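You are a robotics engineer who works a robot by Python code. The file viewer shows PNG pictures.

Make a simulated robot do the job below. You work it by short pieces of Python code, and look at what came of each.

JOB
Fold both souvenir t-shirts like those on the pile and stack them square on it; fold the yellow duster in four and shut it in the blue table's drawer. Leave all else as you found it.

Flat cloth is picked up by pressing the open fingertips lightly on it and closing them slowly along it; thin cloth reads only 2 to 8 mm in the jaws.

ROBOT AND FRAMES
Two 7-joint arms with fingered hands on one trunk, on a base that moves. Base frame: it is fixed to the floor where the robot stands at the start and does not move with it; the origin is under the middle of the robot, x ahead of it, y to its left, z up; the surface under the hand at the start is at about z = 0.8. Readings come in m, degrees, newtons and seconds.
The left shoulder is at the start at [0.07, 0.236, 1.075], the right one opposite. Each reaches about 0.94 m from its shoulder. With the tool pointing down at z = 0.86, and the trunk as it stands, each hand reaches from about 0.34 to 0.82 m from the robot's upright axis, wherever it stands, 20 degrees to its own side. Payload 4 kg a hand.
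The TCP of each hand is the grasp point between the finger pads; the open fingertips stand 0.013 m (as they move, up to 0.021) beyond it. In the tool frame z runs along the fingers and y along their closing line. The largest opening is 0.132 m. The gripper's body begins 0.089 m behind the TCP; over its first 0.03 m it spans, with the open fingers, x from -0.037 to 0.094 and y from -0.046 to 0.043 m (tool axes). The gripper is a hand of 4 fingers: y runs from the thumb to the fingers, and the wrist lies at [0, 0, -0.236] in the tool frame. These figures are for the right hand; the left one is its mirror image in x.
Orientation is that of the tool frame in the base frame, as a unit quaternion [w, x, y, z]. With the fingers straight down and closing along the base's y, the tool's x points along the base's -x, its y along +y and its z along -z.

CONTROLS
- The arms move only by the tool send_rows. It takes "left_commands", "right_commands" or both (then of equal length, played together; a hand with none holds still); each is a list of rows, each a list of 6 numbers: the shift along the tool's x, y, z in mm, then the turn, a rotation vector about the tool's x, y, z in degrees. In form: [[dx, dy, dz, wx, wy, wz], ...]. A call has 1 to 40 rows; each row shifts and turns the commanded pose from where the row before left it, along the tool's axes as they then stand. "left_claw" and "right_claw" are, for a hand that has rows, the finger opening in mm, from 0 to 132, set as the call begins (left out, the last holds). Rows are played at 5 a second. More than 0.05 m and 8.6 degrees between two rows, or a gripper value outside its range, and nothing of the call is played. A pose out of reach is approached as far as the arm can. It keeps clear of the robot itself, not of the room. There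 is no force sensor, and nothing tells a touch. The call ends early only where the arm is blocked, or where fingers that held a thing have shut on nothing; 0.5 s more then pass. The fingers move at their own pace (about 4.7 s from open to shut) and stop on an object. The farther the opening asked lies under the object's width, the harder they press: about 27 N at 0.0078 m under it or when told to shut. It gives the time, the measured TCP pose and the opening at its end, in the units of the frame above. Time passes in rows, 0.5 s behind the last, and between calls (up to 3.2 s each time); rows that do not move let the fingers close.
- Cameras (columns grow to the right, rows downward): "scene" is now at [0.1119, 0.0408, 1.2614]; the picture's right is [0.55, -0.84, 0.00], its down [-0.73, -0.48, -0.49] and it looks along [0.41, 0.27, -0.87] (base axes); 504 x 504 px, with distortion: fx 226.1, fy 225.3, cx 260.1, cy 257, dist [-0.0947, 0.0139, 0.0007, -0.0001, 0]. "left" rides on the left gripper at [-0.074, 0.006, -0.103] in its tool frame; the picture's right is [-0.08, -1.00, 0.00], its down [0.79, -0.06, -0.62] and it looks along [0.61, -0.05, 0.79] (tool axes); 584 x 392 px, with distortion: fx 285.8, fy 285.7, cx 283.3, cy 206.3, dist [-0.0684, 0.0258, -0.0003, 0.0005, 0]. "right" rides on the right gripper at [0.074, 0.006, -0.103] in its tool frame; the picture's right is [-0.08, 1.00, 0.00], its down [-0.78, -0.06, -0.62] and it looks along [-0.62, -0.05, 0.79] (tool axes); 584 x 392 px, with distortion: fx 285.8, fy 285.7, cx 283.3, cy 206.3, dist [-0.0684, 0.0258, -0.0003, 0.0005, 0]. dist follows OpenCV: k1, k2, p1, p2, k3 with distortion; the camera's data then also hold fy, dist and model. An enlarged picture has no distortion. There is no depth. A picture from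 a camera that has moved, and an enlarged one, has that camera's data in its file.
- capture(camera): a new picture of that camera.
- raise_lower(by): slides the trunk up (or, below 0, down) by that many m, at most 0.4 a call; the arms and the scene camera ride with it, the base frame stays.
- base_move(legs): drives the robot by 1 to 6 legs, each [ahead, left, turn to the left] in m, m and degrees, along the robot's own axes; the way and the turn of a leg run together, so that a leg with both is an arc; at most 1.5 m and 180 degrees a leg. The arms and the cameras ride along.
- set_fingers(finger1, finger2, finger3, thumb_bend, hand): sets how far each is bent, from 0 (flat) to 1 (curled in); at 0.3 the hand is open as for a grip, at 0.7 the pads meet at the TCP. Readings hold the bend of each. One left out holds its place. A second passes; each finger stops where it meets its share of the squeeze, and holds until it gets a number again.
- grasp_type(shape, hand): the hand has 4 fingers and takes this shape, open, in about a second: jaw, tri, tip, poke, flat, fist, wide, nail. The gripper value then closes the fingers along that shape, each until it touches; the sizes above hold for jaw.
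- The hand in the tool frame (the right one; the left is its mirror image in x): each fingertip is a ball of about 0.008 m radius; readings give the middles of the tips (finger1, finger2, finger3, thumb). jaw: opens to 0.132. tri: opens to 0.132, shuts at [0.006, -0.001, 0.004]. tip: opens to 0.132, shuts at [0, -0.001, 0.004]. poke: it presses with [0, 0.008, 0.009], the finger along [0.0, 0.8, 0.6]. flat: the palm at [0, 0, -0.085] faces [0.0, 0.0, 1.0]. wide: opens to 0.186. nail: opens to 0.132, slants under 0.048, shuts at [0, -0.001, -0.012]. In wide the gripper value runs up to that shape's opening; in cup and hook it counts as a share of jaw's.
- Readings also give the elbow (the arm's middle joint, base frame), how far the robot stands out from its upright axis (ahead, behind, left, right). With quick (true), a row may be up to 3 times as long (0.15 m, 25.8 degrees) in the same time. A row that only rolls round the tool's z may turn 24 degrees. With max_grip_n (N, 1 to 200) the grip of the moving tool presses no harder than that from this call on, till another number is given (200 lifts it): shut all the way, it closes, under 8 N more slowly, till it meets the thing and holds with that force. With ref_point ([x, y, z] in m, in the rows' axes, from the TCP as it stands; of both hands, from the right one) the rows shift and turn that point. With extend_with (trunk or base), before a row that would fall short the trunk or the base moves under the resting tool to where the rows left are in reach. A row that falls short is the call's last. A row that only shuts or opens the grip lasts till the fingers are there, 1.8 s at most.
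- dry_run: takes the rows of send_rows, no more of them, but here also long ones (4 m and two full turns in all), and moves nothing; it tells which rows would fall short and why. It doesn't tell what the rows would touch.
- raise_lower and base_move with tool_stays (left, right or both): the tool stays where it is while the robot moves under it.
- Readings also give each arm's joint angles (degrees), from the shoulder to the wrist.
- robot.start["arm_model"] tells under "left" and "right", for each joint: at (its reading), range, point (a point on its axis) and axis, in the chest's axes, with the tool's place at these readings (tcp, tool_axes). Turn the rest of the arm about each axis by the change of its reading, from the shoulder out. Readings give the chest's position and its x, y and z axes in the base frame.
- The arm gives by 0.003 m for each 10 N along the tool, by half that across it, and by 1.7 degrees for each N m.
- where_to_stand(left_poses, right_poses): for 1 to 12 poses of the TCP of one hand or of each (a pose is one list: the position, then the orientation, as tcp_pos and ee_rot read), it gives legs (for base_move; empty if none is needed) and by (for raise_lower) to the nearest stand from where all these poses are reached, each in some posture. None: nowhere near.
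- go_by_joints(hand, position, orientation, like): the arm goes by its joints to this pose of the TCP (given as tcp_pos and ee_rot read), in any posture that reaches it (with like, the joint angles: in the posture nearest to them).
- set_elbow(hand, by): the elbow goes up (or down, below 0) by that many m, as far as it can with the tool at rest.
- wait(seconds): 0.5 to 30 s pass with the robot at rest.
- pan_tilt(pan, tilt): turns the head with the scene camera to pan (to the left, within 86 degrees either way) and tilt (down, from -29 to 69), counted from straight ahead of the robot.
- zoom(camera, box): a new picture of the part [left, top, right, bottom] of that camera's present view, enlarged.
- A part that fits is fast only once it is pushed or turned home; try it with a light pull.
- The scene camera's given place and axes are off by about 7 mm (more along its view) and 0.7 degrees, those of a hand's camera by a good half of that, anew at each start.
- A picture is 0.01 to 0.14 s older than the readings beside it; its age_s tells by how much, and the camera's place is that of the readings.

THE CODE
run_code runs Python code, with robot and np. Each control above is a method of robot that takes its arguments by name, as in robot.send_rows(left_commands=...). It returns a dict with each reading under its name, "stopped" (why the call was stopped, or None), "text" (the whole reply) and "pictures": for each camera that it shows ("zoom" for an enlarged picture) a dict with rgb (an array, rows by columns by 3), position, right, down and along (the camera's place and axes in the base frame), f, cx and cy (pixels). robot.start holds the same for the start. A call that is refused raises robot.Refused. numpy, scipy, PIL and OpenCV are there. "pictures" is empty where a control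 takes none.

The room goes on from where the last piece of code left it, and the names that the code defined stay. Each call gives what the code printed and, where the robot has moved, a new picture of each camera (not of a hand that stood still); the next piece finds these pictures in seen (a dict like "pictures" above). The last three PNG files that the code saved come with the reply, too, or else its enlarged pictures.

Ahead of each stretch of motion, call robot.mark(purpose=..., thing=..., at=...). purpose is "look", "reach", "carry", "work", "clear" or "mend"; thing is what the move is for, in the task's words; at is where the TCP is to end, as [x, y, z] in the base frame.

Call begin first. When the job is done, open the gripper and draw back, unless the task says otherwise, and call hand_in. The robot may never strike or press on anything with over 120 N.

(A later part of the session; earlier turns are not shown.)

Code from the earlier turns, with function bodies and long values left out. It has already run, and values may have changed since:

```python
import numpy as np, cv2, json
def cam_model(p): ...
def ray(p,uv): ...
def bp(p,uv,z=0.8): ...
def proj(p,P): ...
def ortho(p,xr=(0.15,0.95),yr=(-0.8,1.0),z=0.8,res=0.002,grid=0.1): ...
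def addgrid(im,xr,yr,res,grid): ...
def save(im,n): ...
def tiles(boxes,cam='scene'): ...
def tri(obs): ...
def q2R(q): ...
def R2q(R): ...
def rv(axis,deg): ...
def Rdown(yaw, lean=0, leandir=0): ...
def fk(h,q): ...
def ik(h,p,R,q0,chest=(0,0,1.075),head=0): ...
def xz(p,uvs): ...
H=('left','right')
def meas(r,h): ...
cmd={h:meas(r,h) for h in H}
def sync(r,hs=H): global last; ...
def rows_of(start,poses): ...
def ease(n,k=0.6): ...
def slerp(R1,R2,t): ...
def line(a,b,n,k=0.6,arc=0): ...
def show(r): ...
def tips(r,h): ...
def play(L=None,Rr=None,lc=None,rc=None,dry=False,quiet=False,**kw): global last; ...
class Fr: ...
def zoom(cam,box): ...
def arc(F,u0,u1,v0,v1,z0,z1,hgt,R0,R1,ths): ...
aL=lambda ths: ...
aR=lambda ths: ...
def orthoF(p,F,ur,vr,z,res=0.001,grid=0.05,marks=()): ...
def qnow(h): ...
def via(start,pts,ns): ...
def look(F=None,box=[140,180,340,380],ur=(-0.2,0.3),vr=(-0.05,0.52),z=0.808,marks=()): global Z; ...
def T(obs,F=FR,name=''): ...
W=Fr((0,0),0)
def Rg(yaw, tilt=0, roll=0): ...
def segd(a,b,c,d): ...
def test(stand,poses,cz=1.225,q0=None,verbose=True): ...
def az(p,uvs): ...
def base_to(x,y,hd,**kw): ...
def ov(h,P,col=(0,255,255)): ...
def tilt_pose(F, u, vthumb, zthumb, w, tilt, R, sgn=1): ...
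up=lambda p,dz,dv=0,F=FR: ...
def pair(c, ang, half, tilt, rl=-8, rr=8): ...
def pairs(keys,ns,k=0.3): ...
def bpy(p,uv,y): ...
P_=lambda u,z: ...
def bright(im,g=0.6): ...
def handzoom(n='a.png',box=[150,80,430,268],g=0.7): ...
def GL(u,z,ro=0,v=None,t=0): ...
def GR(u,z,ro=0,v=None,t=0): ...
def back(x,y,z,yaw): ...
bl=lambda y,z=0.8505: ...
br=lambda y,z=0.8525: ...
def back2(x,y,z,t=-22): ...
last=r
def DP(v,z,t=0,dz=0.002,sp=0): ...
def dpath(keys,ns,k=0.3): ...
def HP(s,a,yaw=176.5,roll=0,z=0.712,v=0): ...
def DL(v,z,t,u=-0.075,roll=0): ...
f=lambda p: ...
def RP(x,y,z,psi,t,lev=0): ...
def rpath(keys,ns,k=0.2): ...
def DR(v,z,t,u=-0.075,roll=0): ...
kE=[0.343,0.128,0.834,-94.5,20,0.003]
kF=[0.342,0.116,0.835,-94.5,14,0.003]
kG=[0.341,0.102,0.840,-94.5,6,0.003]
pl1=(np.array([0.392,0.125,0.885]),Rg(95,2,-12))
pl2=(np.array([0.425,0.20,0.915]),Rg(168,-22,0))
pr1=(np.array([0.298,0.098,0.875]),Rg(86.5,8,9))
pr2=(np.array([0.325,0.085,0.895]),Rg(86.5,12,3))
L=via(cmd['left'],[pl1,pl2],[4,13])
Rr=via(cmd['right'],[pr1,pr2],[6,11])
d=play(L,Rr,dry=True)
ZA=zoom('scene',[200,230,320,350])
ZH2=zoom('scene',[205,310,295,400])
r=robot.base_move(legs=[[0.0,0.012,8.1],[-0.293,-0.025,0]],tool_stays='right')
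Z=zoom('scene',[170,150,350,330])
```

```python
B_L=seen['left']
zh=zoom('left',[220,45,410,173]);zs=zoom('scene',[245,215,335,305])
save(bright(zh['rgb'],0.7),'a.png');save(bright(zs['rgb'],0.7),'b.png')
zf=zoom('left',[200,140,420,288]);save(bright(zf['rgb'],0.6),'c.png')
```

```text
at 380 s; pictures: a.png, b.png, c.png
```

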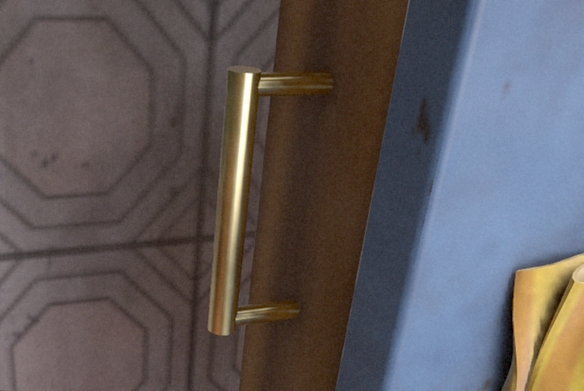

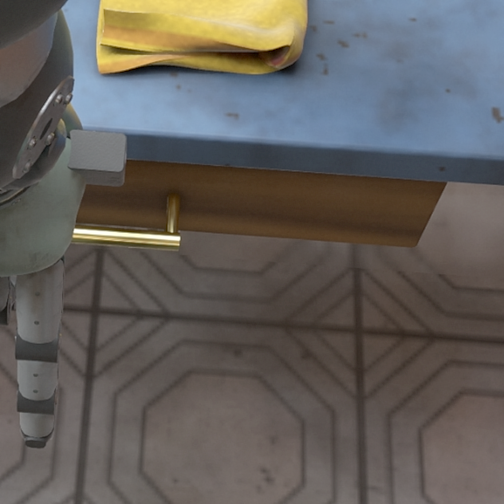

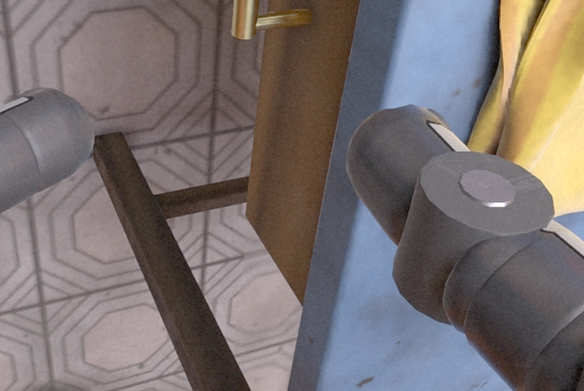

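```python
Re=T([(zh,(221,329)),(zs,(180,242))],W,'bar right end')
T([(zh,(221,329)),(zs,(180,242)),(ZH2,(338,186))],W,'bar right end 3')
Le=T([(zh,(244,69)),(ZH2,(156,198))],W,'bar left end')
T([(zh,(221,329)),(ZH2,(338,186))],W,'bar right end (old scene)')
Pp=T([(zh,(297,311)),(zs,(174,199))],W,'post foot right')
C=T([(zf,(246,215)),(zs,(416,246))],W,'front lower right corner')
print(bp(zh,[(244,69),(221,329)],Re[2]).round(4))
print('post feet',bp(zh,[(331,83),(297,311)],Re[2]).round(4))
print('table top edge',bp(zh,[(472,0),(385,391)],0.80).round(4),bp(zs,[(130,135),(500,155)],0.8).round(4))
for z in (0.765,0.77,0.775): print('slab lower edge',z,bp(zh,[(409,0),(338,391)],z).round(4).tolist(),bp(zs,[(130,160),(500,184)],z).round(4).tolist())
print(np.linalg.norm(Re-np.array(zh['position']))*27/zh['f'])
```

```text
bar right end uv [0.2131 0.1752] z 0.7227 res [0.0043 0.0043]
bar right end 3 uv [0.2126 0.1754] z 0.7234 res [0.0044 0.0041 0.0003]
bar left end uv [0.2169 0.2741] z 0.7333 res [0.0009 0.0009]
bar right end (old scene) uv [0.213  0.1765] z 0.7294 res [0.0018 0.0018]
post foot right uv [0.2442 0.1794] z 0.7268 res [0.0056 0.0056]
front lower right corner uv [0.2399 0.0128] z 0.6782 res [0.0049 0.0049]
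[[0.2226 0.2719 0.7227]
 [0.2177 0.1732 0.7227]]
post feet [[0.2575 0.2647 0.7227]
 [0.253  0.175  0.7227]]
table top edge [[0.2514 0.3035 0.8   ]
 [0.2468 0.1827 0.8   ]] [[ 0.2365  0.2104  0.8   ]
 [ 0.2278 -0.0063  0.8   ]]
slab lower edge 0.765 [[0.256, 0.2977, 0.765], [0.2509, 0.1607, 0.765]] [[0.2418, 0.2093, 0.765], [0.2299, -0.0167, 0.765]]
slab lower edge 0.77 [[0.2525, 0.2987, 0.77], [0.2475, 0.1644, 0.77]] [[0.2385, 0.2095, 0.77], [0.2268, -0.0148, 0.77]]
slab lower edge 0.775 [[0.249, 0.2996, 0.775], [0.2441, 0.1682, 0.775]] [[0.2353, 0.2096, 0.775], [0.2236, -0.0129, 0.775]]
0.011327360228601337
at 380 s; pictures: none, as the robot has not moved
```

```python
FH=Fr((0.217,0.224),-3.4);zb_=0.726
def HG(s,a,back=0.0,dz=0.0,v=0.0,deep=0.008):
    R=Rg(176.6,-(90-a),0)
    return (FH.w(-s,v,zb_+dz)+R[:,2]*(deep-back),R)
pre=HG(0,24,0.055)
L=line(cmd['left'],pre,12,k=0.5)
full=L+line(pre,HG(0,24),4)+line(HG(0,24),HG(0.10,32),8,k=0.1)+line(HG(0.10,32),HG(0.24,55),12,k=0.1)
d=play(full,None,dry=True)
if 'every row is in reach' in d['text']:
    robot.mark(purpose='reach',thing="blue table's drawer",at=[float(x) for x in HG(0,24)[0]])
    r=play(L,None,lc=28)
    zh2=zoom('left',[200,20,520,300]);save(bright(zh2['rgb'],0.7),'a.png')
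    Z=zoom('scene',[200,200,340,340]);save(bright(Z['rgb'],0.8),'b.png')
```

```text
left hand would fall short: row 8, 9, 10, 11, 12, 32, 33, 34, 35, 36 (row 8: joint 2, 3, 5 at its end (1 is at the shoulder); short by 0.006 m and 2.0 degrees; another posture of the arm reaches the last pose; with extend_with the robot looks for a place from which the rows are in reach)
left fingertips at the last pose, as now bent (base frame): [[-0.105, 0.266, 0.67], [-0.039, 0.239, 0.699], [-0.11, 0.22, 0.67], [0.01, 0.236, 0.734]]
at 380 s; pictures: scene
```

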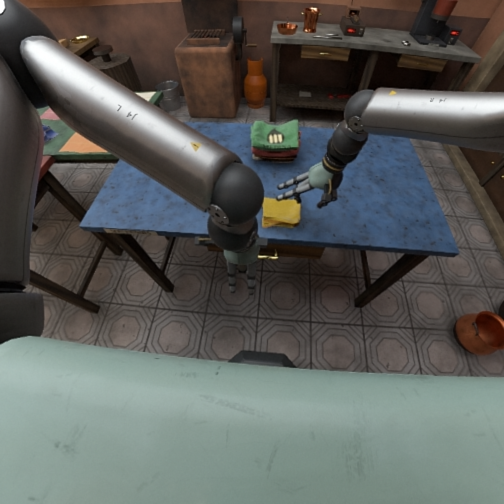

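```python
def dr(L):
    t=robot.dry_run(left_commands=rows_of(cmd['left'],L))['text'];return t.split('\n')[0][:210]
for a in (24,30,35):
  for a2 in (a,50,65):
    pre=HG(0,a,0.055)
    m=(np.array([0.135,0.25,0.79]),Rg(174,-30,0))
    L=via(cmd['left'],[m,pre],[6,8])
    full=L+line(pre,HG(0,a),3)+line(HG(0,a),HG(0.24,a2),16,k=0.0)
    print(a,a2,dr(full))
```

```text
24 24 left hand would fall short: row 12, 13, 14, 21, 22, 23, 24, 25, 26, 27, 28, 29, 30, 31, 32, 33 (row 12: joint 3, 5 at its end (1 is at the shoulder); short by 0.007 m and 5.0 degrees; the last pose is in reach 
24 50 left hand would fall short: row 12, 13, 14, 29, 30, 31, 32, 33 (row 12: joint 3, 5 at its end (1 is at the shoulder); short by 0.007 m and 5.0 degrees; another posture of the arm reaches the last pose; with ext
24 65 left hand would fall short: row 12, 13, 14 (row 12: joint 3, 5 at its end (1 is at the shoulder); short by 0.007 m and 5.0 degrees; another posture of the arm reaches the last pose; with extend_with the robot l
30 30 left hand would fall short: row 13, 14, 21, 22, 23, 24, 25, 26, 27, 28, 29, 30, 31, 32, 33 (row 13: joint 3, 5 at its end (1 is at the shoulder); short by 0.006 m and 3.0 degrees; the last pose is in reach with
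30 50 left hand would fall short: row 13, 14, 27, 29, 31, 33 (row 13: joint 3, 5 at its end (1 is at the shoulder); short by 0.006 m and 3.0 degrees; another posture of the arm reaches the last pose; with extend_with
30 65 left hand would fall short: row 13, 14 (row 13: joint 3, 5 at its end (1 is at the shoulder); short by 0.006 m and 3.0 degrees; another posture of the arm reaches the last pose; with extend_with the robot looks
35 35 every row is in reach
35 50 every row is in reach
35 65 every row is in reach
at 380 s; pictures: scene
```

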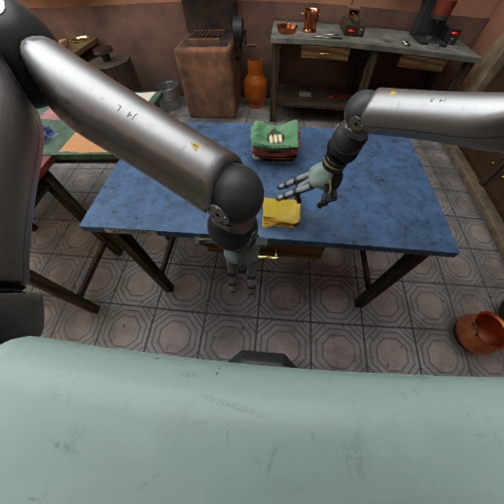

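```python
def HG(s,a,back=0.0,dz=0.0,v=0.0,deep=0.008,roll=0):
    R=Rg(176.6,-(90-a),roll)
    return (FH.w(-s,v,zb_+dz)+R[:,2]*(deep-back),R)
for ro in (-10,-18):
  for a in (22,27,32):
    for a2 in (a,45):
        pre=HG(0,a,0.055,roll=ro)
        L=line(cmd['left'],pre,12,k=0.5)
        full=L+line(pre,HG(0,a,roll=ro),3)+line(HG(0,a,roll=ro),HG(0.24,a2,roll=ro),16,k=0.0)
        print(ro,a,a2,dr(full)[:150])
q0={h:np.array(last[h+'_joint angles']) for h in H}
pre=HG(0,27,0.055,roll=-18)
P=line(cmd['left'],pre,6)+[HG(0,27,roll=-18)]+line(HG(0,27,roll=-18),HG(0.24,45,roll=-18),4,k=0)
test((-0.306,0.2247,-3.4),[(str(i),p,cmd['right']) for i,p in enumerate(P)],q0=q0)
```

```text
-10 22 22 left hand would fall short: row 8, 9, 10, 11, 12, 31 (row 8: joint 3, 5 at its end (1 is at the shoulder); short by 0.009 m and 3.0 degrees; another p
-10 22 45 left hand would fall short: row 8, 9, 10, 11, 12, 30, 31 (row 8: joint 3, 5 at its end (1 is at the shoulder); short by 0.009 m and 3.0 degrees; anoth
-10 27 27 left hand would fall short: row 9, 10, 11, 12, 31 (row 9: joint 3, 5 at its end (1 is at the shoulder); short by 0.005 m and 1.0 degrees; another post
-10 27 45 left hand would fall short: row 9, 10, 11, 12 (row 9: joint 3, 5 at its end (1 is at the shoulder); short by 0.005 m and 1.0 degrees; another posture 
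-10 32 32 left hand would fall short: row 14, 15, 30, 31 (row 14: joint 3 at its end (1 is at the shoulder); short by 0.022 m and 0.0 degrees; another posture o
-10 32 45 left hand would fall short: row 14, 15 (row 14: joint 3 at its end (1 is at the shoulder); short by 0.022 m and 0.0 degrees; another posture of the ar
-18 22 22 left hand would fall short: row 12, 13, 14, 15, 25, 26, 27, 28, 29, 30, 31 (row 12: joint 3, 5 at its end (1 is at the shoulder); short by 0.008 m and
-18 22 45 left hand would fall short: row 12, 13, 14, 15 (row 12: joint 3, 5 at its end (1 is at the shoulder); short by 0.008 m and 2.0 degrees; another postur
-18 27 27 left hand would fall short: row 9, 10, 11, 12, 13, 14, 15, 29, 30, 31 (row 9: joint 3 at its end (1 is at the shoulder); short by 0.012 m and 3.0 degr
-18 27 45 left hand would fall short: row 9, 10, 11, 12, 13, 14, 15, 29, 30, 31 (row 9: joint 3 at its end (1 is at the shoulder); short by 0.012 m and 3.0 degr
-18 32 32 left hand would fall short: row 9 (row 9: joint 3 at its end (1 is at the shoulder); short by 0.007 m and 2.0 degrees; another posture of the arm reac
-18 32 45 left hand would fall short: row 9 (row 9: joint 3 at its end (1 is at the shoulder); short by 0.007 m and 2.0 degrees; another posture of the arm reac
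(-0.306, 0.2247, -3.4) 1.225 worst 50.9
0 | l [ 113.   13. -123.  133.  -64.  -26.   25.] e0 a0 | r [ 100.   22. -113.   76.  -61.   18.   57.] e0 a0 d 0.343
1 | l [ 105.   12. -126.  133.  -66.  -43.   24.] e0 a0 | r [ 100.   22. -113.   76.  -61.   18.   57.] e0 a0 d 0.358
2 | l [  83.   23. -116.  129.  -70.  -66.    6.] e0 a0 | r [ 100.   22. -113.   76.  -61.   18.   57.] e0 a0 d 0.381
3 | l [  95.    7. -147.  124.  -27.  -75.   -3.] e1 a0 | r [ 100.   22. -113.   76.  -61.   18.   57.] e0 a0 d 0.408
4 | l [  80.   -5. -147.  112.  -84.  -87.   55.] e9 a2 | r [ 100.   22. -113.   76.  -61.   18.   57.] e0 a0 d 0.395
5 | l [  74.   -4. -147.  106.  -84.  -95.   53.] e12 a2 | r [ 100.   22. -113.   76.  -61.   18.   57.] e0 a0 d 0.406
6 | l [  73.   -8. -147.   97.  -84.  -91.   53.] e37 a7 | r [ 100.   22. -113.   76.  -61.   18.   57.] e0 a0 d 0.387
7 | l [  73.   -7. -147.  104.  -84.  -91.   54.] e18 a4 | r [ 100.   22. -113.   76.  -61.   18.   57.] e0 a0 d 0.393
8 | l [  72.   -7. -147.  110.  -84.  -91.   55.] e3 a1 | r [ 100.   22. -113.   76.  -61.   18.   57.] e0 a0 d 0.397
9 | l [  71.   -0. -145.  119.  -61.  -93.   28.] e0 a0 | r [ 100.   22. -113.   76.  -61.   18.   57.] e0 a0 d 0.425
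10 | l [  62.    7. -138.  124.  -60.  -98.   18.] e0 a0 | r [ 100.   22. -113.   76.  -61.   18.   57.] e0 a0 d 0.471
at 380 s; pictures: scene
```

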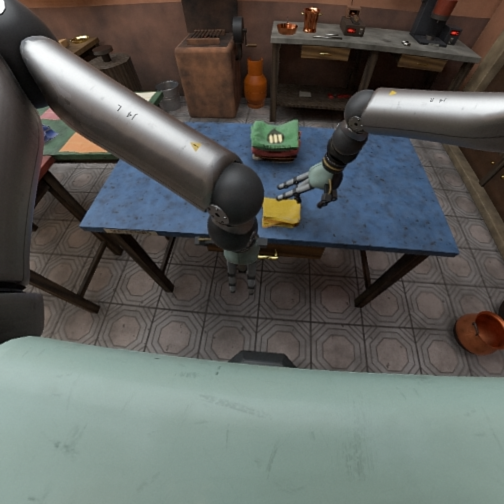

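```python
def tool_pt(p,uv,xt,h='left',r=None):
    P,R=meas(r or last,h);c,v=ray(p,[uv]);c=R.T@(c-P);v=R.T@v[0];return c+v*((xt-c[0])/v[0])
for uv in [(385,212),(406,214),(463,275),(497,285),(355,182),(170,197),(106,258)]: print(uv,tool_pt(B_L,uv,-0.010).round(4))
a=38
pre=HG(0,a,0.05,deep=0.004)
m=(np.array([0.14,0.248,0.82]),Rg(174,-32,0))
L=via(cmd['left'],[m,pre],[5,6])
g=HG(0,a,deep=0.004)
pull=line(g,HG(0.04,a,deep=0.004),4,k=0)+line(HG(0.04,a,deep=0.004),HG(0.24,66,deep=0.004),14,k=0)
print(dr(L+line(pre,g,3)+pull))
test((-0.306,0.2247,-3.4),[(str(i),p,None) for i,p in enumerate(L[::2]+[pre,g]+pull[1::3]+pull[-1:])],q0=q0)
```

```text
(385, 212) [-0.01   -0.038  -0.0193]
(406, 214) [-0.01   -0.0462 -0.0197]
(463, 275) [-0.01   -0.0546 -0.0485]
(497, 285) [-0.01   -0.0638 -0.0519]
(355, 182) [-0.01   -0.0304  0.0006]
(170, 197) [-0.01    0.0429 -0.0181]
(106, 258) [-0.01    0.052  -0.0488]
every row is in reach
(-0.306, 0.2247, -3.4) 1.225 worst 0.0
0 | l [ 114.   12. -122.  132.  -64.  -21.   25.] e0 a0
1 | l [ 106.    8. -125.  129.  -66.  -32.   26.] e0 a0
2 | l [  99.    6. -127.  124.  -68.  -41.   26.] e0 a0
3 | l [  94.    1. -130.  120.  -72.  -50.   32.] e0 a0
4 | l [  87.   -4. -133.  112.  -79.  -59.   39.] e0 a0
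5 | l [  81.   -8. -136.  104.  -84.  -65.   45.] e0 a0
6 | l [  81.   -8. -136.  104.  -84.  -65.   45.] e0 a0
7 | l [  52.   23. -116.  100.   41.  -75. -106.] e0 a0
8 | l [  67.   16. -122.  103.  -29.  -80.  -30.] e0 a0
9 | l [  63.   18. -117.  107.  -40.  -84.  -24.] e0 a0
10 | l [  52.   24. -105.  113.  -41.  -87.  -35.] e0 a0
11 | l [ 40.  28. -94. 118. -39. -90. -48.] e0 a0
12 | l [ 27.  30. -84. 122. -35. -92. -60.] e0 a0
13 | l [ 16.  30. -76. 125. -32. -95. -71.] e0 a0
14 | l [ 13.  30. -74. 126. -30. -96. -74.] e0 a0
at 380 s; pictures: scene
```

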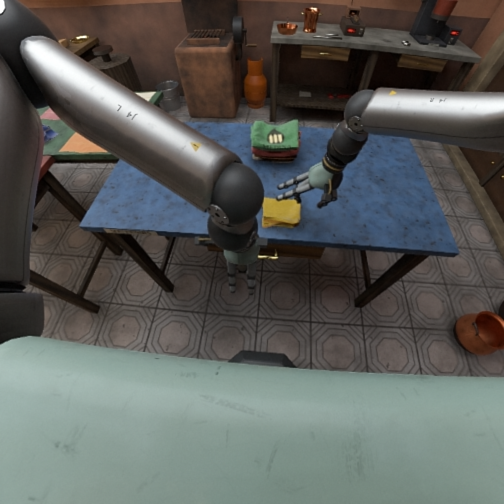

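```python
robot.mark(purpose='reach',thing="blue table's drawer",at=[float(x) for x in g[0]])
L=via(cmd['left'],[m,pre],[6,8])
r=play(L,None,lc=28)
zh2=zoom('left',[200,20,520,300]);save(bright(zh2['rgb'],0.7),'a.png')
Z=zoom('scene',[200,200,340,340]);save(bright(Z['rgb'],0.8),'b.png')
```

```text
t 383.7 stopped None base [-0.3062, 0.2247, -3.4] chest [-0.3013, 0.2273, 1.2231]
left tcp [0.1816 0.2261 0.7542] err mm [ 0.8 -0.  -0.1] deg [ 0.  -0.1 -0.2] open 0.0291 bend [0.01, 0.62, 0.02, 0.61] q [83.4, -13.1, -140.4, 105.2, -84.5, -61.4, 52.5]
   tips z [0.6793 0.7341 0.6802 0.7705] tool [ 0.0002  0.0218  0.0047 -0.0001 -0.0234  0.0035]
right tcp [0.3194 0.0853 0.8943] err mm [ 0.  -0.4  0. ] deg [0. 0. 0.] open 0.0504 bend [0.01, 0.55, 0.02, 0.54] q [105.7, 21.5, -122.3, 80.0, -53.4, 21.9, 62.8]
   tips z [0.9256 0.8968 0.9273 0.8844] tool [-0.0003  0.033   0.0045  0.0008 -0.0353  0.0026]
at 384 s; pictures: scene, left, a.png, b.png
```

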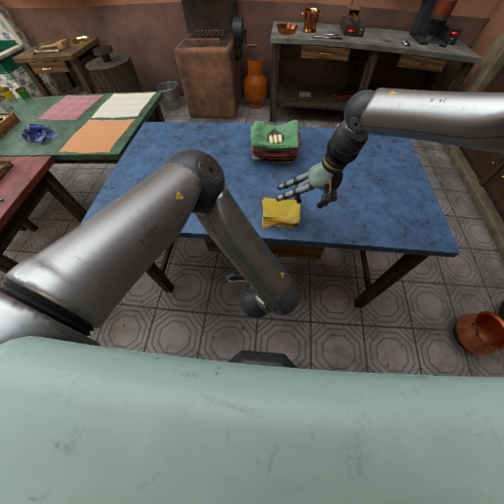

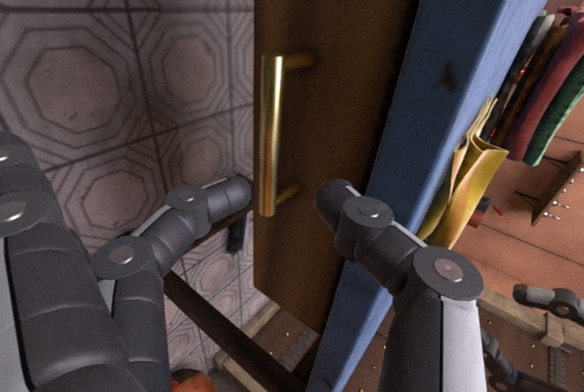

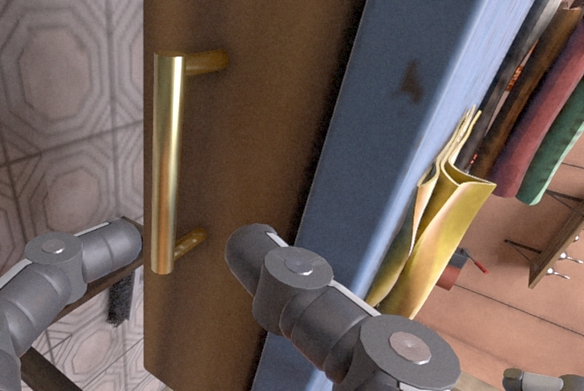

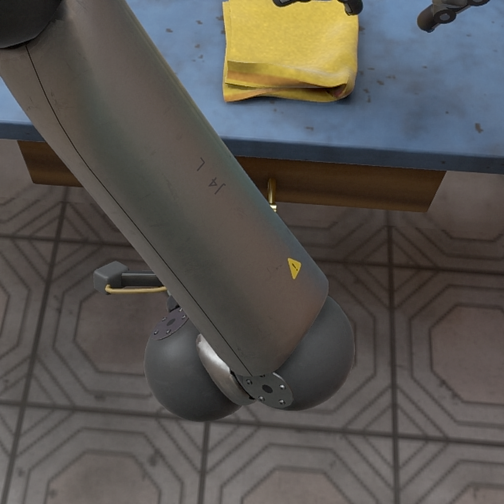

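```python
Le=T([(zh,(244,69)),(zh2,(169,55))],W,'left end')
Re=T([(zh,(221,329)),(zh2,(162,269))],W,'right end')
F1=T([(zh,(329,83)),(zh2,(221,60))],W,'foot L');F2=T([(zh,(296,311)),(zh2,(200,237))],W,'foot R')
S=T([(zh,(424,120)),(zh2,(411,80))],W,'spot on slab')
C=T([(zf,(246,215)),(zh2,(144,368))],W,'front corner')
Bc=(Le+Re)/2;print(Bc,np.linalg.norm(Le-Re),np.degrees(np.arctan2(Le[0]-Re[0],Le[1]-Re[1])))
P,R=meas(last,'left');print('bar in tool',R.T@(Bc-P))
```

```text
left end uv [0.2307 0.2682] z 0.7058 res [0.0006 0.0006]
right end uv [0.2225 0.1646] z 0.71 res [0.0014 0.0014]
foot L uv [0.2654 0.2613] z 0.7081 res [0.0005 0.0005]
foot R uv [0.2594 0.1656] z 0.7091 res [0.0017 0.0017]
spot on slab uv [0.25   0.2719] z 0.7906 res [0.0009 0.0009]
front corner uv [ 0.2487 -0.0029] z 0.6666 res [0.0023 0.0023]
[0.2266 0.2164 0.7079] 0.10404103582304541 4.54539070107424
bar in tool [0.0069 0.0086 0.0643]
at 384 s; pictures: none, as the robot has not moved
```

```python
P,R=cmd['left']
p1=(P+R@np.array([0.004,0.0095,0.042]),R)
L=line(cmd['left'],p1,5,k=0.4)
print(dr(L))
r=play(L,None)
zh3=zoom('left',[200,40,500,300]);save(bright(zh3['rgb'],0.7),'a.png')
```

```text
every row is in reach
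t 385.2 stopped None base [-0.3062, 0.2247, -3.4] chest [-0.3013, 0.2272, 1.2228]
left tcp [0.2078 0.2203 0.7213] err mm [ 0.  -0.2  0.3] deg [ 0.1 -0.1  0. ] open 0.0291 bend [0.01, 0.62, 0.02, 0.61] q [80.0, -7.9, -139.1, 97.8, -69.3, -64.8, 32.0]
   tips z [0.6464 0.7012 0.6473 0.7376] tool [ 0.0002  0.0218  0.0047 -0.0001 -0.0234  0.0035]
right tcp [0.3192 0.0853 0.8945] err mm [-0.2 -0.4  0.2] deg [0. 0. 0.] open 0.0504 bend [0.01, 0.55, 0.02, 0.54] q [105.7, 21.5, -122.3, 80.1, -53.5, 21.9, 62.8]
   tips z [0.9258 0.897  0.9275 0.8846] tool [-0.0003  0.033   0.0045  0.0008 -0.0353  0.0026]
at 385 s; pictures: scene, left, a.png
```

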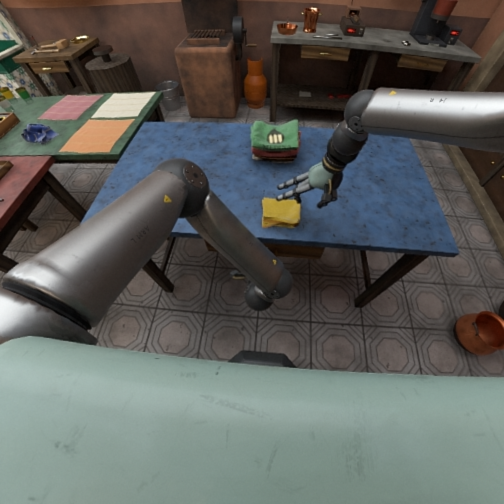

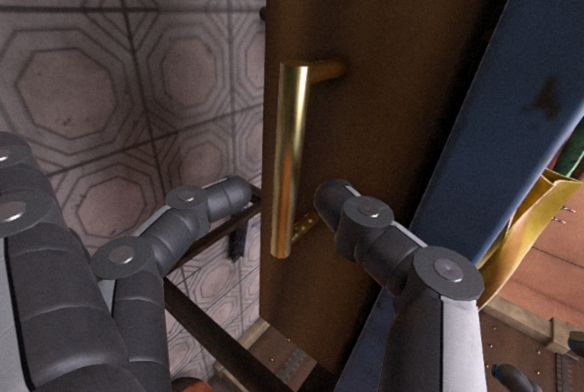

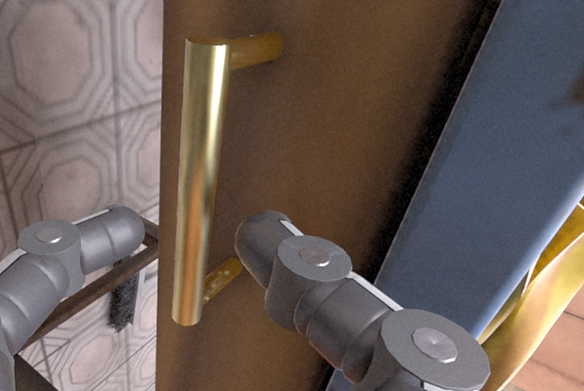

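```python
Le=T([(zh3,(209,41)),(zh2,(169,54.5))],W,'left end')
Re=T([(zh3,(186,319)),(zh2,(162,269))],W,'right end')
Bc=(Le+Re)/2;print(Bc,np.linalg.norm(Le-Re),np.degrees(np.arctan2(Le[0]-Re[0],Le[1]-Re[1])))
P,R=meas(last,'left');print('bar in tool',R.T@(Bc-P), R.T@(Le-P),R.T@(Re-P))
Le=T([(zh3,(209,41)),(zh2,(169,54.5)),(zh,(244,69))],W,'left end')
Re=T([(zh3,(186,319)),(zh2,(162,269)),(zh,(221,329))],W,'right end')
Bc=(Le+Re)/2;print('bar in tool',R.T@(Bc-P))
# with the bar taken as 0.10 long and along the tool's x
c,v=ray(zh3,[(209,41),(186,319)]);c=R.T@(c-P);v=v@R
for Lb in (0.100,0.104):
    z=Lb/(v[1,0]/v[1,2]-v[0,0]/v[0,2]);print(Lb,(c+v[0]*z/v[0,2]).round(4),(c+v[1]*z/v[1,2]).round(4))
```

```text
left end uv [0.2188 0.2727] z 0.7157 res [0.0003 0.0003]
right end uv [0.2139 0.1725] z 0.7165 res [0.0001 0.0001]
[0.2164 0.2226 0.7161] 0.10036243671456067 2.817206898394505
bar in tool [-0.0028 -0.001   0.0099] [-0.053  -0.0003  0.0098] [ 0.0474 -0.0017  0.0099]
left end uv [0.23  0.269] z 0.7072 res [0.0008 0.0007 0.001 ]
right end uv [0.2205 0.1657] z 0.7121 res [0.0018 0.0009 0.0024]
bar in tool [ 0.002  -0.0016  0.021 ]
0.1 [-0.0534 -0.0004  0.0092] [ 0.0466 -0.0016  0.0092]
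0.104 [-0.0525 -0.0006  0.0137] [ 0.0515 -0.0019  0.0137]
at 385 s; pictures: none, as the robot has not moved
```

```python
P,R=cmd['left']
p2=(P+R@np.array([-0.002,0.0,0.014]),R)
r=play(line(cmd['left'],p2,3),None,quiet=True)
r=play([p2]*7,None,lc=0)
zh4=zoom('left',[200,40,500,300]);save(bright(zh4['rgb'],0.7),'a.png')
```

```text
t 389.0 stopped None base [-0.3061, 0.2247, -3.4] chest [-0.2998, 0.2269, 1.2234]
left tcp [0.2225 0.2217 0.7121] err mm [ 3.6 -0.2 -0.3] deg [ 0.1 -0.3  0.1] open 0.005 bend [0.16, 0.7, 0.16, 0.68] q [79.1, -5.0, -138.5, 95.6, -61.8, -66.1, 22.4]
   tips z [0.6433 0.7029 0.6422 0.7188] tool [ 0.0003  0.0081  0.0045  0.0003 -0.0103  0.0023]
right tcp [0.3197 0.0853 0.8943] err mm [ 0.3 -0.4  0. ] deg [ 0.1 -0.   0. ] open 0.0504 bend [0.01, 0.55, 0.02, 0.54] q [105.7, 21.6, -122.3, 80.2, -53.4, 21.8, 62.9]
   tips z [0.9258 0.8969 0.9275 0.8843] tool [-0.0003  0.033   0.0045  0.0008 -0.0353  0.0026]
at 389 s; pictures: scene, left, a.png
```

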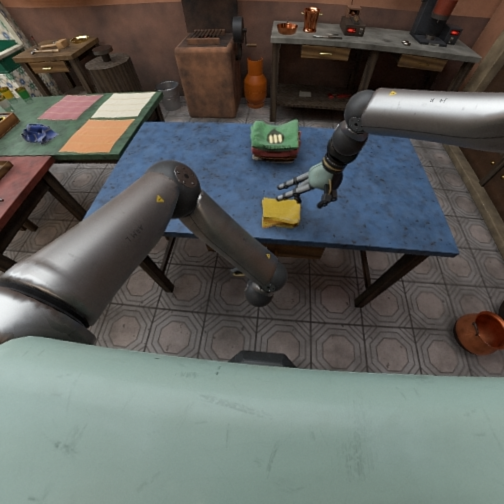

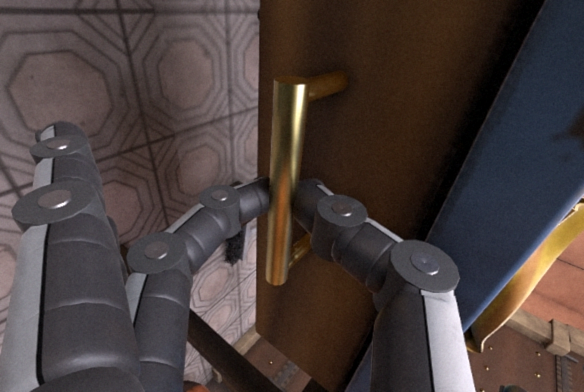

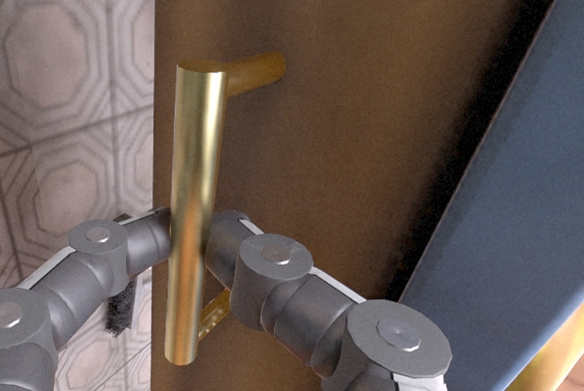

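```python
FH=Fr((0.2164,0.2226),-3.3);zb_=0.7161
def HG(s,a,deep=0.007,back=0.0):
    R=Rg(176.6,-(90-a),0)
    return (FH.w(-s,0,zb_)+R[:,2]*(deep-back),R)
print(HG(0,38)[0],cmd['left'][0])
robot.mark(purpose='work',thing="blue table's drawer",at=[float(x) for x in HG(0.215,60)[0]])
L=line(cmd['left'],HG(0.03,38),5,k=0.3)
print(dr(L))
r=play(L,None)
```

```text
[0.2219 0.2223 0.7118] [0.2189 0.2219 0.7124]
every row is in reach
t 390.5 stopped None base [-0.3061, 0.2247, -3.5] chest [-0.2998, 0.2274, 1.2223]
left tcp [0.1964 0.2238 0.7123] err mm [ 4.4 -0.2  0.5] deg [ 0.2 -0.3  0.2] open 0.0048 bend [0.16, 0.7, 0.16, 0.68] q [70.9, 2.9, -127.5, 98.1, -68.3, -76.1, 16.1]
   tips z [0.6435 0.7031 0.6424 0.7208] tool [ 0.0003  0.0081  0.0045  0.     -0.0123  0.002 ]
right tcp [0.3198 0.0855 0.8942] err mm [ 0.4 -0.2 -0.1] deg [ 0.1 -0.   0. ] open 0.0504 bend [0.01, 0.55, 0.02, 0.54] q [105.8, 21.6, -122.2, 80.2, -53.5, 21.9, 62.9]
   tips z [0.9257 0.8968 0.9274 0.8842] tool [-0.0003  0.033   0.0045  0.0008 -0.0353  0.0026]
at 390 s; pictures: scene, left
```

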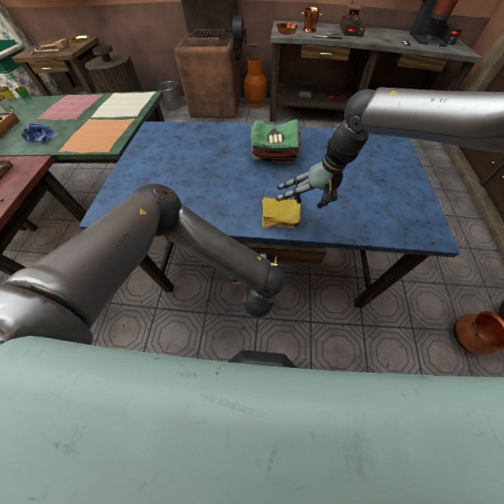

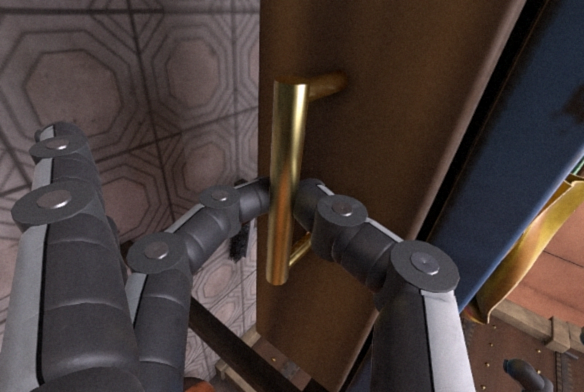

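```python
L=line(cmd['left'],HG(0.15,53),11,k=0.3)
print(dr(L+line(L[-1],HG(0.235,64),8,k=0)))
r=play(L,None)
Z=zoom('scene',[180,190,360,370]);save(bright(Z['rgb'],0.8),'b.png')
```

```text
every row is in reach
t 393.2 stopped None base [-0.3062, 0.2247, -3.5] chest [-0.3001, 0.2279, 1.2221]
left tcp [0.074  0.2324 0.7079] err mm [ 3.1  1.4 -2.6] deg [ 0.5 -0.4  0.1] open 0.0 bend [0.16, 0.71, 0.23, 0.73] q [32.0, 22.4, -83.3, 113.4, -70.3, -93.3, -26.0]
   tips z [0.6552 0.7011 0.6554 0.7094] tool [ 0.0006  0.005   0.0047 -0.0003 -0.004   0.0012]
right tcp [0.3198 0.0859 0.8943] err mm [0.4 0.2 0. ] deg [ 0.1 -0.   0. ] open 0.0504 bend [0.01, 0.55, 0.02, 0.54] q [105.8, 21.6, -122.2, 80.2, -53.5, 21.9, 62.8]
   tips z [0.9258 0.8969 0.9275 0.8843] tool [-0.0003  0.033   0.0045  0.0008 -0.0353  0.0026]
at 393 s; pictures: scene, left, b.png
```

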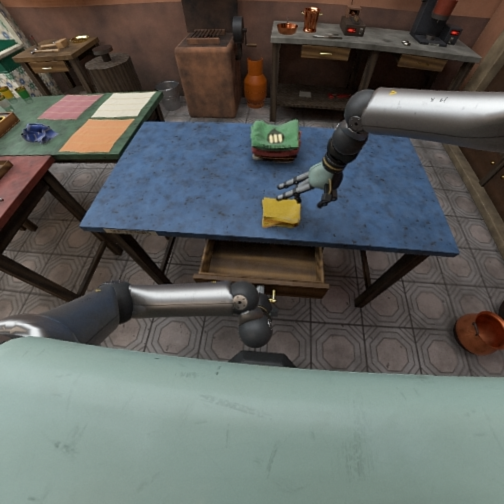

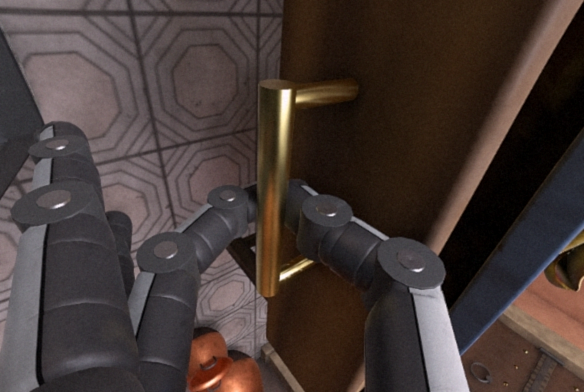

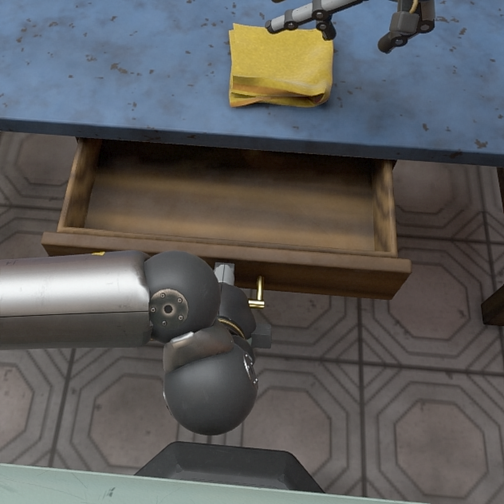

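```python
g1=HG(0.19,53,deep=0.010);g2=HG(0.222,53,deep=0.010)
t=dr(line(cmd['left'],g1,5)+line(g1,g2,5));print(t)
if 'every row' in t:
    r=play(line(cmd['left'],g1,5,k=0.2),None)
    e=meas(r,'left')[0]-g1[0]
    if e[0]<0.006 and not r['stopped']:
        r=play(line(cmd['left'],g2,5,k=0.2),None)
    Z=zoom('scene',[180,190,360,370]);save(bright(Z['rgb'],0.8),'b.png')
```

```text
every row is in reach
t 394.6 stopped None base [-0.3061, 0.2247, -3.5] chest [-0.3004, 0.228, 1.2222]
left tcp [0.0374 0.2349 0.7074] err mm [ 4.7  1.7 -0.7] deg [-0.1 -0.2  0.3] open 0.0 bend [0.16, 0.71, 0.23, 0.73] q [29.2, 23.5, -86.2, 116.9, -64.9, -97.5, -28.5]
   tips z [0.6546 0.6991 0.6553 0.7089] tool [-0.0001  0.0055  0.0062 -0.0003 -0.004   0.0012]
right tcp [0.3197 0.0858 0.8942] err mm [ 0.3  0.1 -0.1] deg [ 0.1 -0.   0. ] open 0.0504 bend [0.01, 0.55, 0.02, 0.54] q [105.7, 21.5, -122.3, 80.1, -53.5, 22.0, 62.8]
   tips z [0.9257 0.8968 0.9274 0.8842] tool [-0.0003  0.033   0.0045  0.0008 -0.0353  0.0026]
t 395.9 stopped None base [-0.3061, 0.2247, -3.4] chest [-0.3006, 0.2281, 1.2222]
left tcp [0.0052 0.2367 0.7071] err mm [ 4.4  1.7 -1. ] deg [-0.  -0.1  0.3] open 0.0 bend [0.16, 0.71, 0.23, 0.73] q [26.0, 23.4, -88.0, 118.8, -63.7, -101.8, -28.2]
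   tips z [0.6545 0.6988 0.6551 0.7086] tool [-0.0001  0.0055  0.0062 -0.0003 -0.004   0.0012]
right tcp [0.3197 0.0859 0.8943] err mm [0.3 0.2 0. ] deg [ 0.1 -0.   0. ] open 0.0504 bend [0.01, 0.55, 0.02, 0.54] q [105.7, 21.5, -122.3, 80.0, -53.5, 22.0, 62.8]
   tips z [0.9258 0.8969 0.9275 0.8843] tool [-0.0003  0.033   0.0045  0.0008 -0.0353  0.0026]
at 396 s; pictures: scene, left, b.png
```

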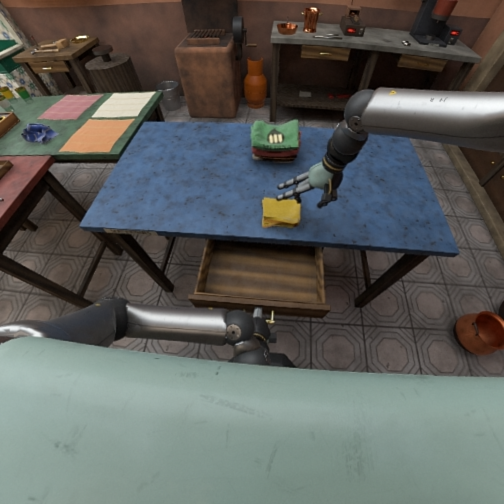

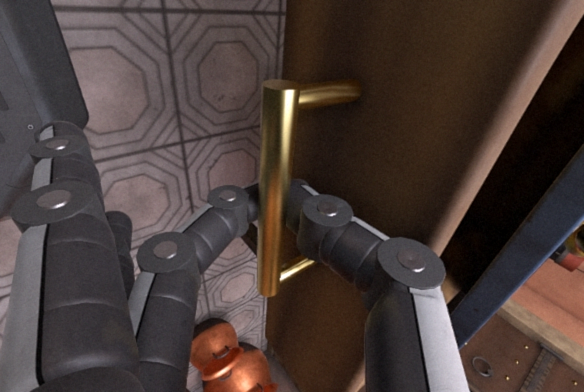

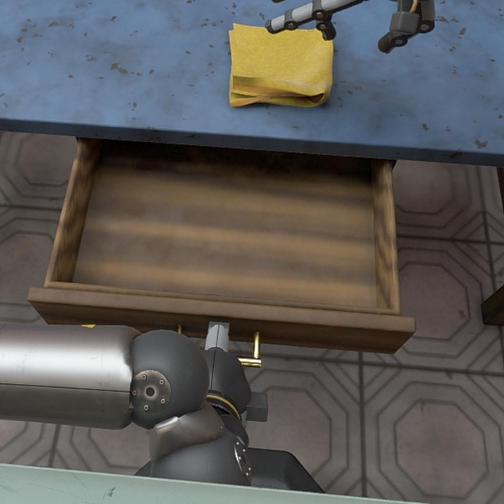

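```python
ZDr=zoom('scene',[185,215,340,370]);save(bright(ZDr['rgb'],0.7),'b.png')
ZDu=zoom('scene',[248,180,314,246]);
C_R=robot.capture(camera='right')['pictures']['right']
zdr=zoom('right',[255,0,505,220])
save(ZDu['rgb'],'a.png');save(bright(zdr['rgb'],0.8),'c.png')
print(ZDr['position'])
```

```text
[-0.1795  0.2266  1.409 ]
at 396 s; pictures: b.png, a.png, c.png
```

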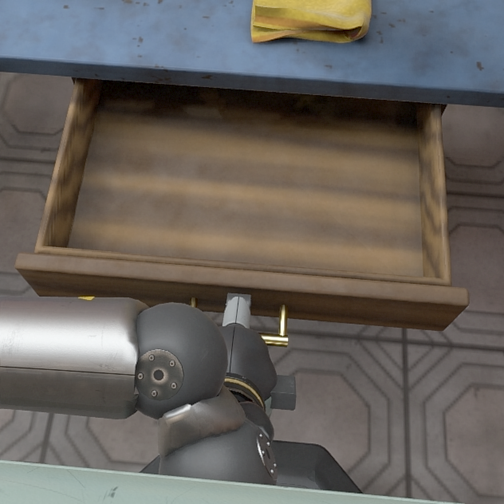

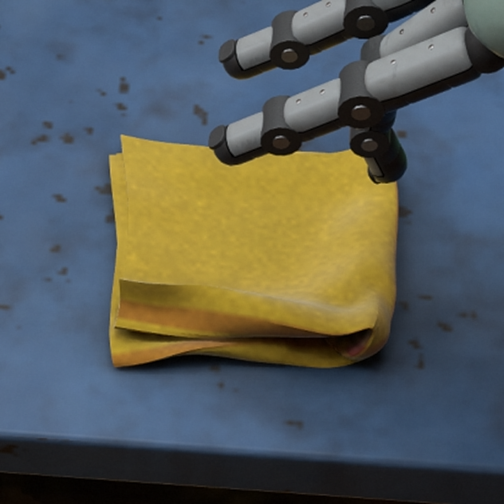

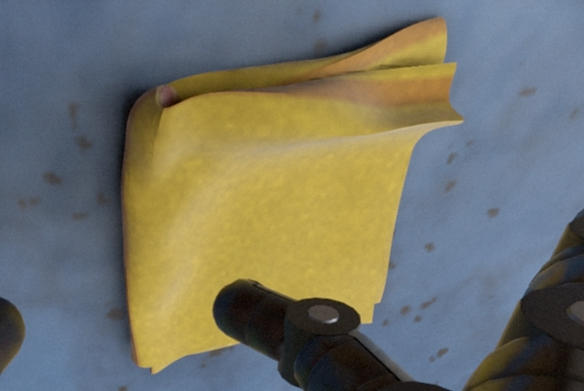

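```python
T([(ZDu,(120,281)),(zdr,(463,122))],W,'top crease end')
T([(ZDu,(115,327)),(zdr,(457,63))],W,'lower crease end')
T([(ZDu,(113,366)),(zdr,(446,17))],W,'bottom corner')
T([(ZDu,(110,155)),(zdr,(382,302))],W,'far-left top corner')
T([(ZDu,(121,135)),(zdr,(372,323))],W,'far-left 2 corner')
T([(ZDu,(373,329)),(zdr,(163,107))],W,'near right top')
T([(zdr,(463,122)),(zoom('right',[255,0,505,220]),(463,122)),(ZDu,(120,281))],W,'')
print('fold edge',bp(zdr,[(127,120),(121,190),(124,260),(131,340),(138,366)],0.812).round(4))
print('fold edge scene',bp(ZDu,[(398,200),(397,260),(392,320)],0.812).round(4))
print('near edge',bp(zdr,[(150,90),(300,62)],0.807).round(4),'far edge',bp(zdr,[(138,367),(152,375),(230,347)],0.81).round(4))
for zt in (0.75,0.76):
    a=bp(ZDr,[(41,247),(438,278),(83,82),(432,108)],zt);print(zt,FH.uv(a).round(4).tolist())
for zf_ in (0.67,0.68,0.69,0.70):
    a=bp(ZDr,[(68,245),(422,272),(96,115),(417,135)],zf_);print('floor',zf_,FH.uv(a).round(4).tolist())
print('front top',FH.uv(bp(ZDr,[(18,253),(467,289),(16,268),(468,306)],0.765)).round(4).tolist())
print('table edge',FH.uv(bp(ZDr,[(20,57),(480,90)],0.80)).round(4).tolist())
T([(ZDr,(288,341)),(seen['left'],(269,293))],FH,'bar right end')
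```

```text
top crease end uv [0.3054 0.2277] z 0.8324 res [0.0015 0.0015]
lower crease end uv [0.2892 0.2295] z 0.8201 res [0.0013 0.0013]
bottom corner uv [0.2766 0.2301] z 0.8083 res [0.0013 0.0013]
far-left top corner uv [0.3994 0.2334] z 0.8114 res [0.0008 0.0008]
far-left 2 corner uv [0.4096 0.2283] z 0.8142 res [0.0008 0.0008]
near right top uv [0.2814 0.1178] z 0.8309 res [0.0007 0.0007]
 uv [0.3057 0.2279] z 0.8327 res [0.001 0.001 0.002]
fold edge [[0.2886 0.1103 0.812 ]
 [0.3124 0.1049 0.812 ]
 [0.342  0.1022 0.812 ]
 [0.3848 0.1001 0.812 ]
 [0.4022 0.1016 0.812 ]]
fold edge scene [[0.3725 0.0977 0.812 ]
 [0.3361 0.1005 0.812 ]
 [0.3012 0.105  0.812 ]]
near edge [[0.2819 0.1206 0.807 ]
 [0.2828 0.1767 0.807 ]] far edge [[0.4046 0.1018 0.81  ]
 [0.4124 0.1085 0.81  ]
 [0.4066 0.1512 0.81  ]]
0.75 [[-0.164, 0.2003], [-0.1634, -0.1861], [0.0315, 0.1972], [0.0293, -0.1896]]
0.76 [[-0.1675, 0.197], [-0.1669, -0.1836], [0.025, 0.1939], [0.0228, -0.187]]
floor 0.67 [[-0.1311, 0.1978], [-0.1299, -0.1895], [0.0369, 0.1982], [0.041, -0.1906]]
floor 0.68 [[-0.1347, 0.1949], [-0.1335, -0.1872], [0.0311, 0.1952], [0.0351, -0.1882]]
floor 0.69 [[-0.1383, 0.192], [-0.1371, -0.1849], [0.0252, 0.1923], [0.0292, -0.1859]]
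floor 0.7 [[-0.1419, 0.189], [-0.1407, -0.1826], [0.0194, 0.1894], [0.0233, -0.1836]]
front top [[-0.177, 0.2159], [-0.1771, -0.2086], [-0.1918, 0.2142], [-0.1932, -0.2084]]
table edge [[0.0249, 0.2531], [0.023, -0.2267]]
bar right end uv [-0.2258 -0.0468] z 0.7179 res [0.0013 0.0013]
at 396 s; pictures: 525_zoom.png
```

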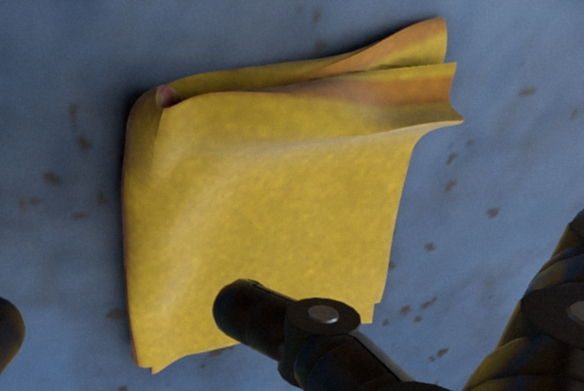

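```python
FQ=Fr((0.343,0.1025),-3.7);yq=86.3
def two_tip(vF,zF,w,zT):
    D=w+0.0185;t=np.degrees(np.arcsin((zF-zT+0.0015)/D));R=Rg(yq,t,0)
    return (FQ.w(0,vF,zF)-R@np.array([0,w/2+0.008,0.005]),R),t
p0,t0=two_tip(0.0385,0.8185,0.036,0.8135);print(p0[0],t0)
robot.mark(purpose='reach',thing='the folded yellow duster',at=[float(x) for x in p0[0]])
Rr=via(cmd['right'],[(p0[0]+[0,-0.001,0.028],p0[1]),p0],[5,5])
d=play(None,Rr,dry=True)
if 'every row is in reach' in d['text']:
    r=play(None,Rr,rc=36)
    print(FQ.uv(tips(r,'right')),tips(r,'right')[:,2])
    save(bright(zoom('right',[130,60,450,275])['rgb'],0.7),'a.png')
```

```text
[0.3438 0.1146 0.8204] 6.849746435886409
every row is in reach
right fingertips at the last pose, as now bent (base frame): [[0.327, 0.215, 0.845], [0.346, 0.147, 0.82], [0.373, 0.211, 0.844], [0.342, 0.08, 0.814]]
t 398.2 stopped None base [-0.3061, 0.2247, -3.5] chest [-0.3009, 0.2285, 1.2222]
left tcp [0.0043 0.2366 0.7072] err mm [ 3.5  1.6 -0.9] deg [-0.  -0.1  0.3] open 0.0 bend [0.16, 0.71, 0.23, 0.73] q [25.8, 23.4, -87.9, 118.8, -63.6, -101.9, -28.4]
   tips z [0.6546 0.6989 0.6552 0.7087] tool [-0.0001  0.0055  0.0062 -0.0003 -0.004   0.0012]
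right tcp [0.3442 0.1151 0.8219] err mm [0.4 0.5 1.5] deg [-0.1 -0.  -0.1] open 0.0353 bend [0.01, 0.59, 0.01, 0.59] q [96.5, 6.8, -126.5, 59.6, -54.6, 26.4, 59.6]
   tips z [0.8453 0.8195 0.8461 0.8134] tool [ 0.0002  0.026   0.0055 -0.0001 -0.0285  0.0052]
[[-0.0226  0.113 ]
 [ 0.0002  0.0391]
 [ 0.0235  0.113 ]
 [ 0.0004 -0.015 ]] [0.8453 0.8195 0.8461 0.8134]
at 398 s; pictures: scene, right, a.png
```

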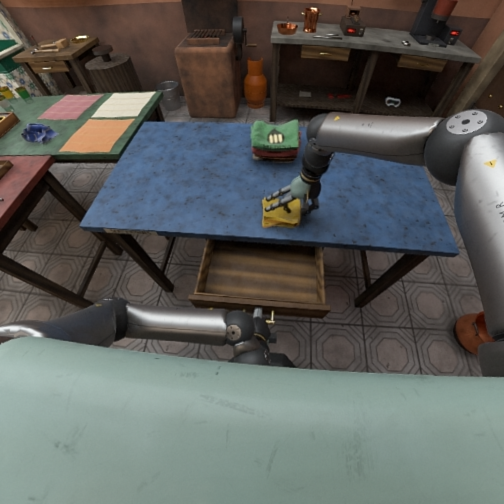

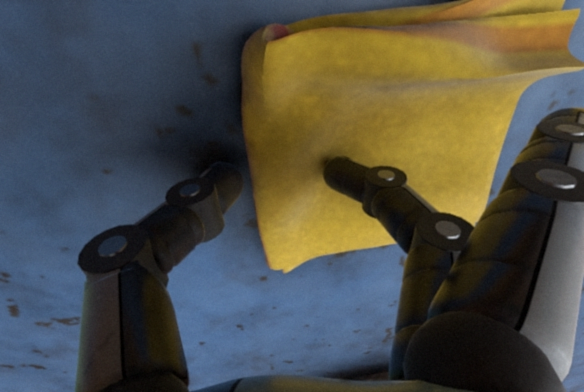

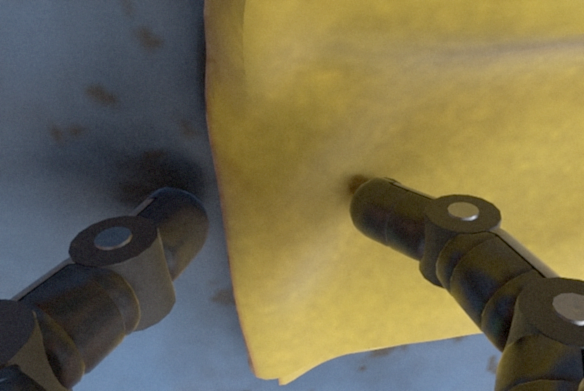

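```python
Rr=[]
for i in range(1,10):
    s=min(1,i/6.2);w=0.036-0.032*s
    Rr.append(two_tip(0.0385,0.8182,w,0.8128)[0])
print(Rr[-1][0],two_tip(0.0385,0.8182,0.004,0.8128)[1])
r=play(None,Rr,rc=0)
print(FQ.uv(tips(r,'right')),tips(r,'right')[:,2])
save(bright(zoom('right',[130,20,500,300])['rgb'],0.7),'a.png')
save(zoom('scene',[248,175,324,251])['rgb'],'b.png')
```

```text
[0.3448 0.1299 0.8199] 17.85846269840748
t 400.5 stopped None base [-0.3061, 0.2247, -3.4] chest [-0.3011, 0.2282, 1.2221]
left tcp [0.0042 0.2364 0.7072] err mm [ 3.4  1.4 -0.9] deg [-0.  -0.1  0.3] open 0.0 bend [0.16, 0.71, 0.23, 0.73] q [25.9, 23.4, -87.9, 118.8, -63.7, -101.9, -28.4]
   tips z [0.6546 0.6989 0.6552 0.7087] tool [-0.0001  0.0055  0.0062 -0.0003 -0.004   0.0012]
right tcp [0.346  0.1289 0.8224] err mm [ 1.2 -1.   2.5] deg [ 0.1 -0.1 -0.1] open 0.0 bend [0.06, 0.7, 0.07, 0.7] q [94.0, 13.8, -121.3, 62.8, -48.1, 26.9, 58.0]
   tips z [0.8597 0.8195 0.8601 0.8156] tool [ 0.      0.0076  0.0055 -0.0003 -0.0101  0.0039]
[[-0.0215  0.1181]
 [ 0.0013  0.0355]
 [ 0.0246  0.116 ]
 [ 0.0016  0.0181]] [0.8597 0.8195 0.8601 0.8156]
at 400 s; pictures: scene, right, a.png, b.png
```

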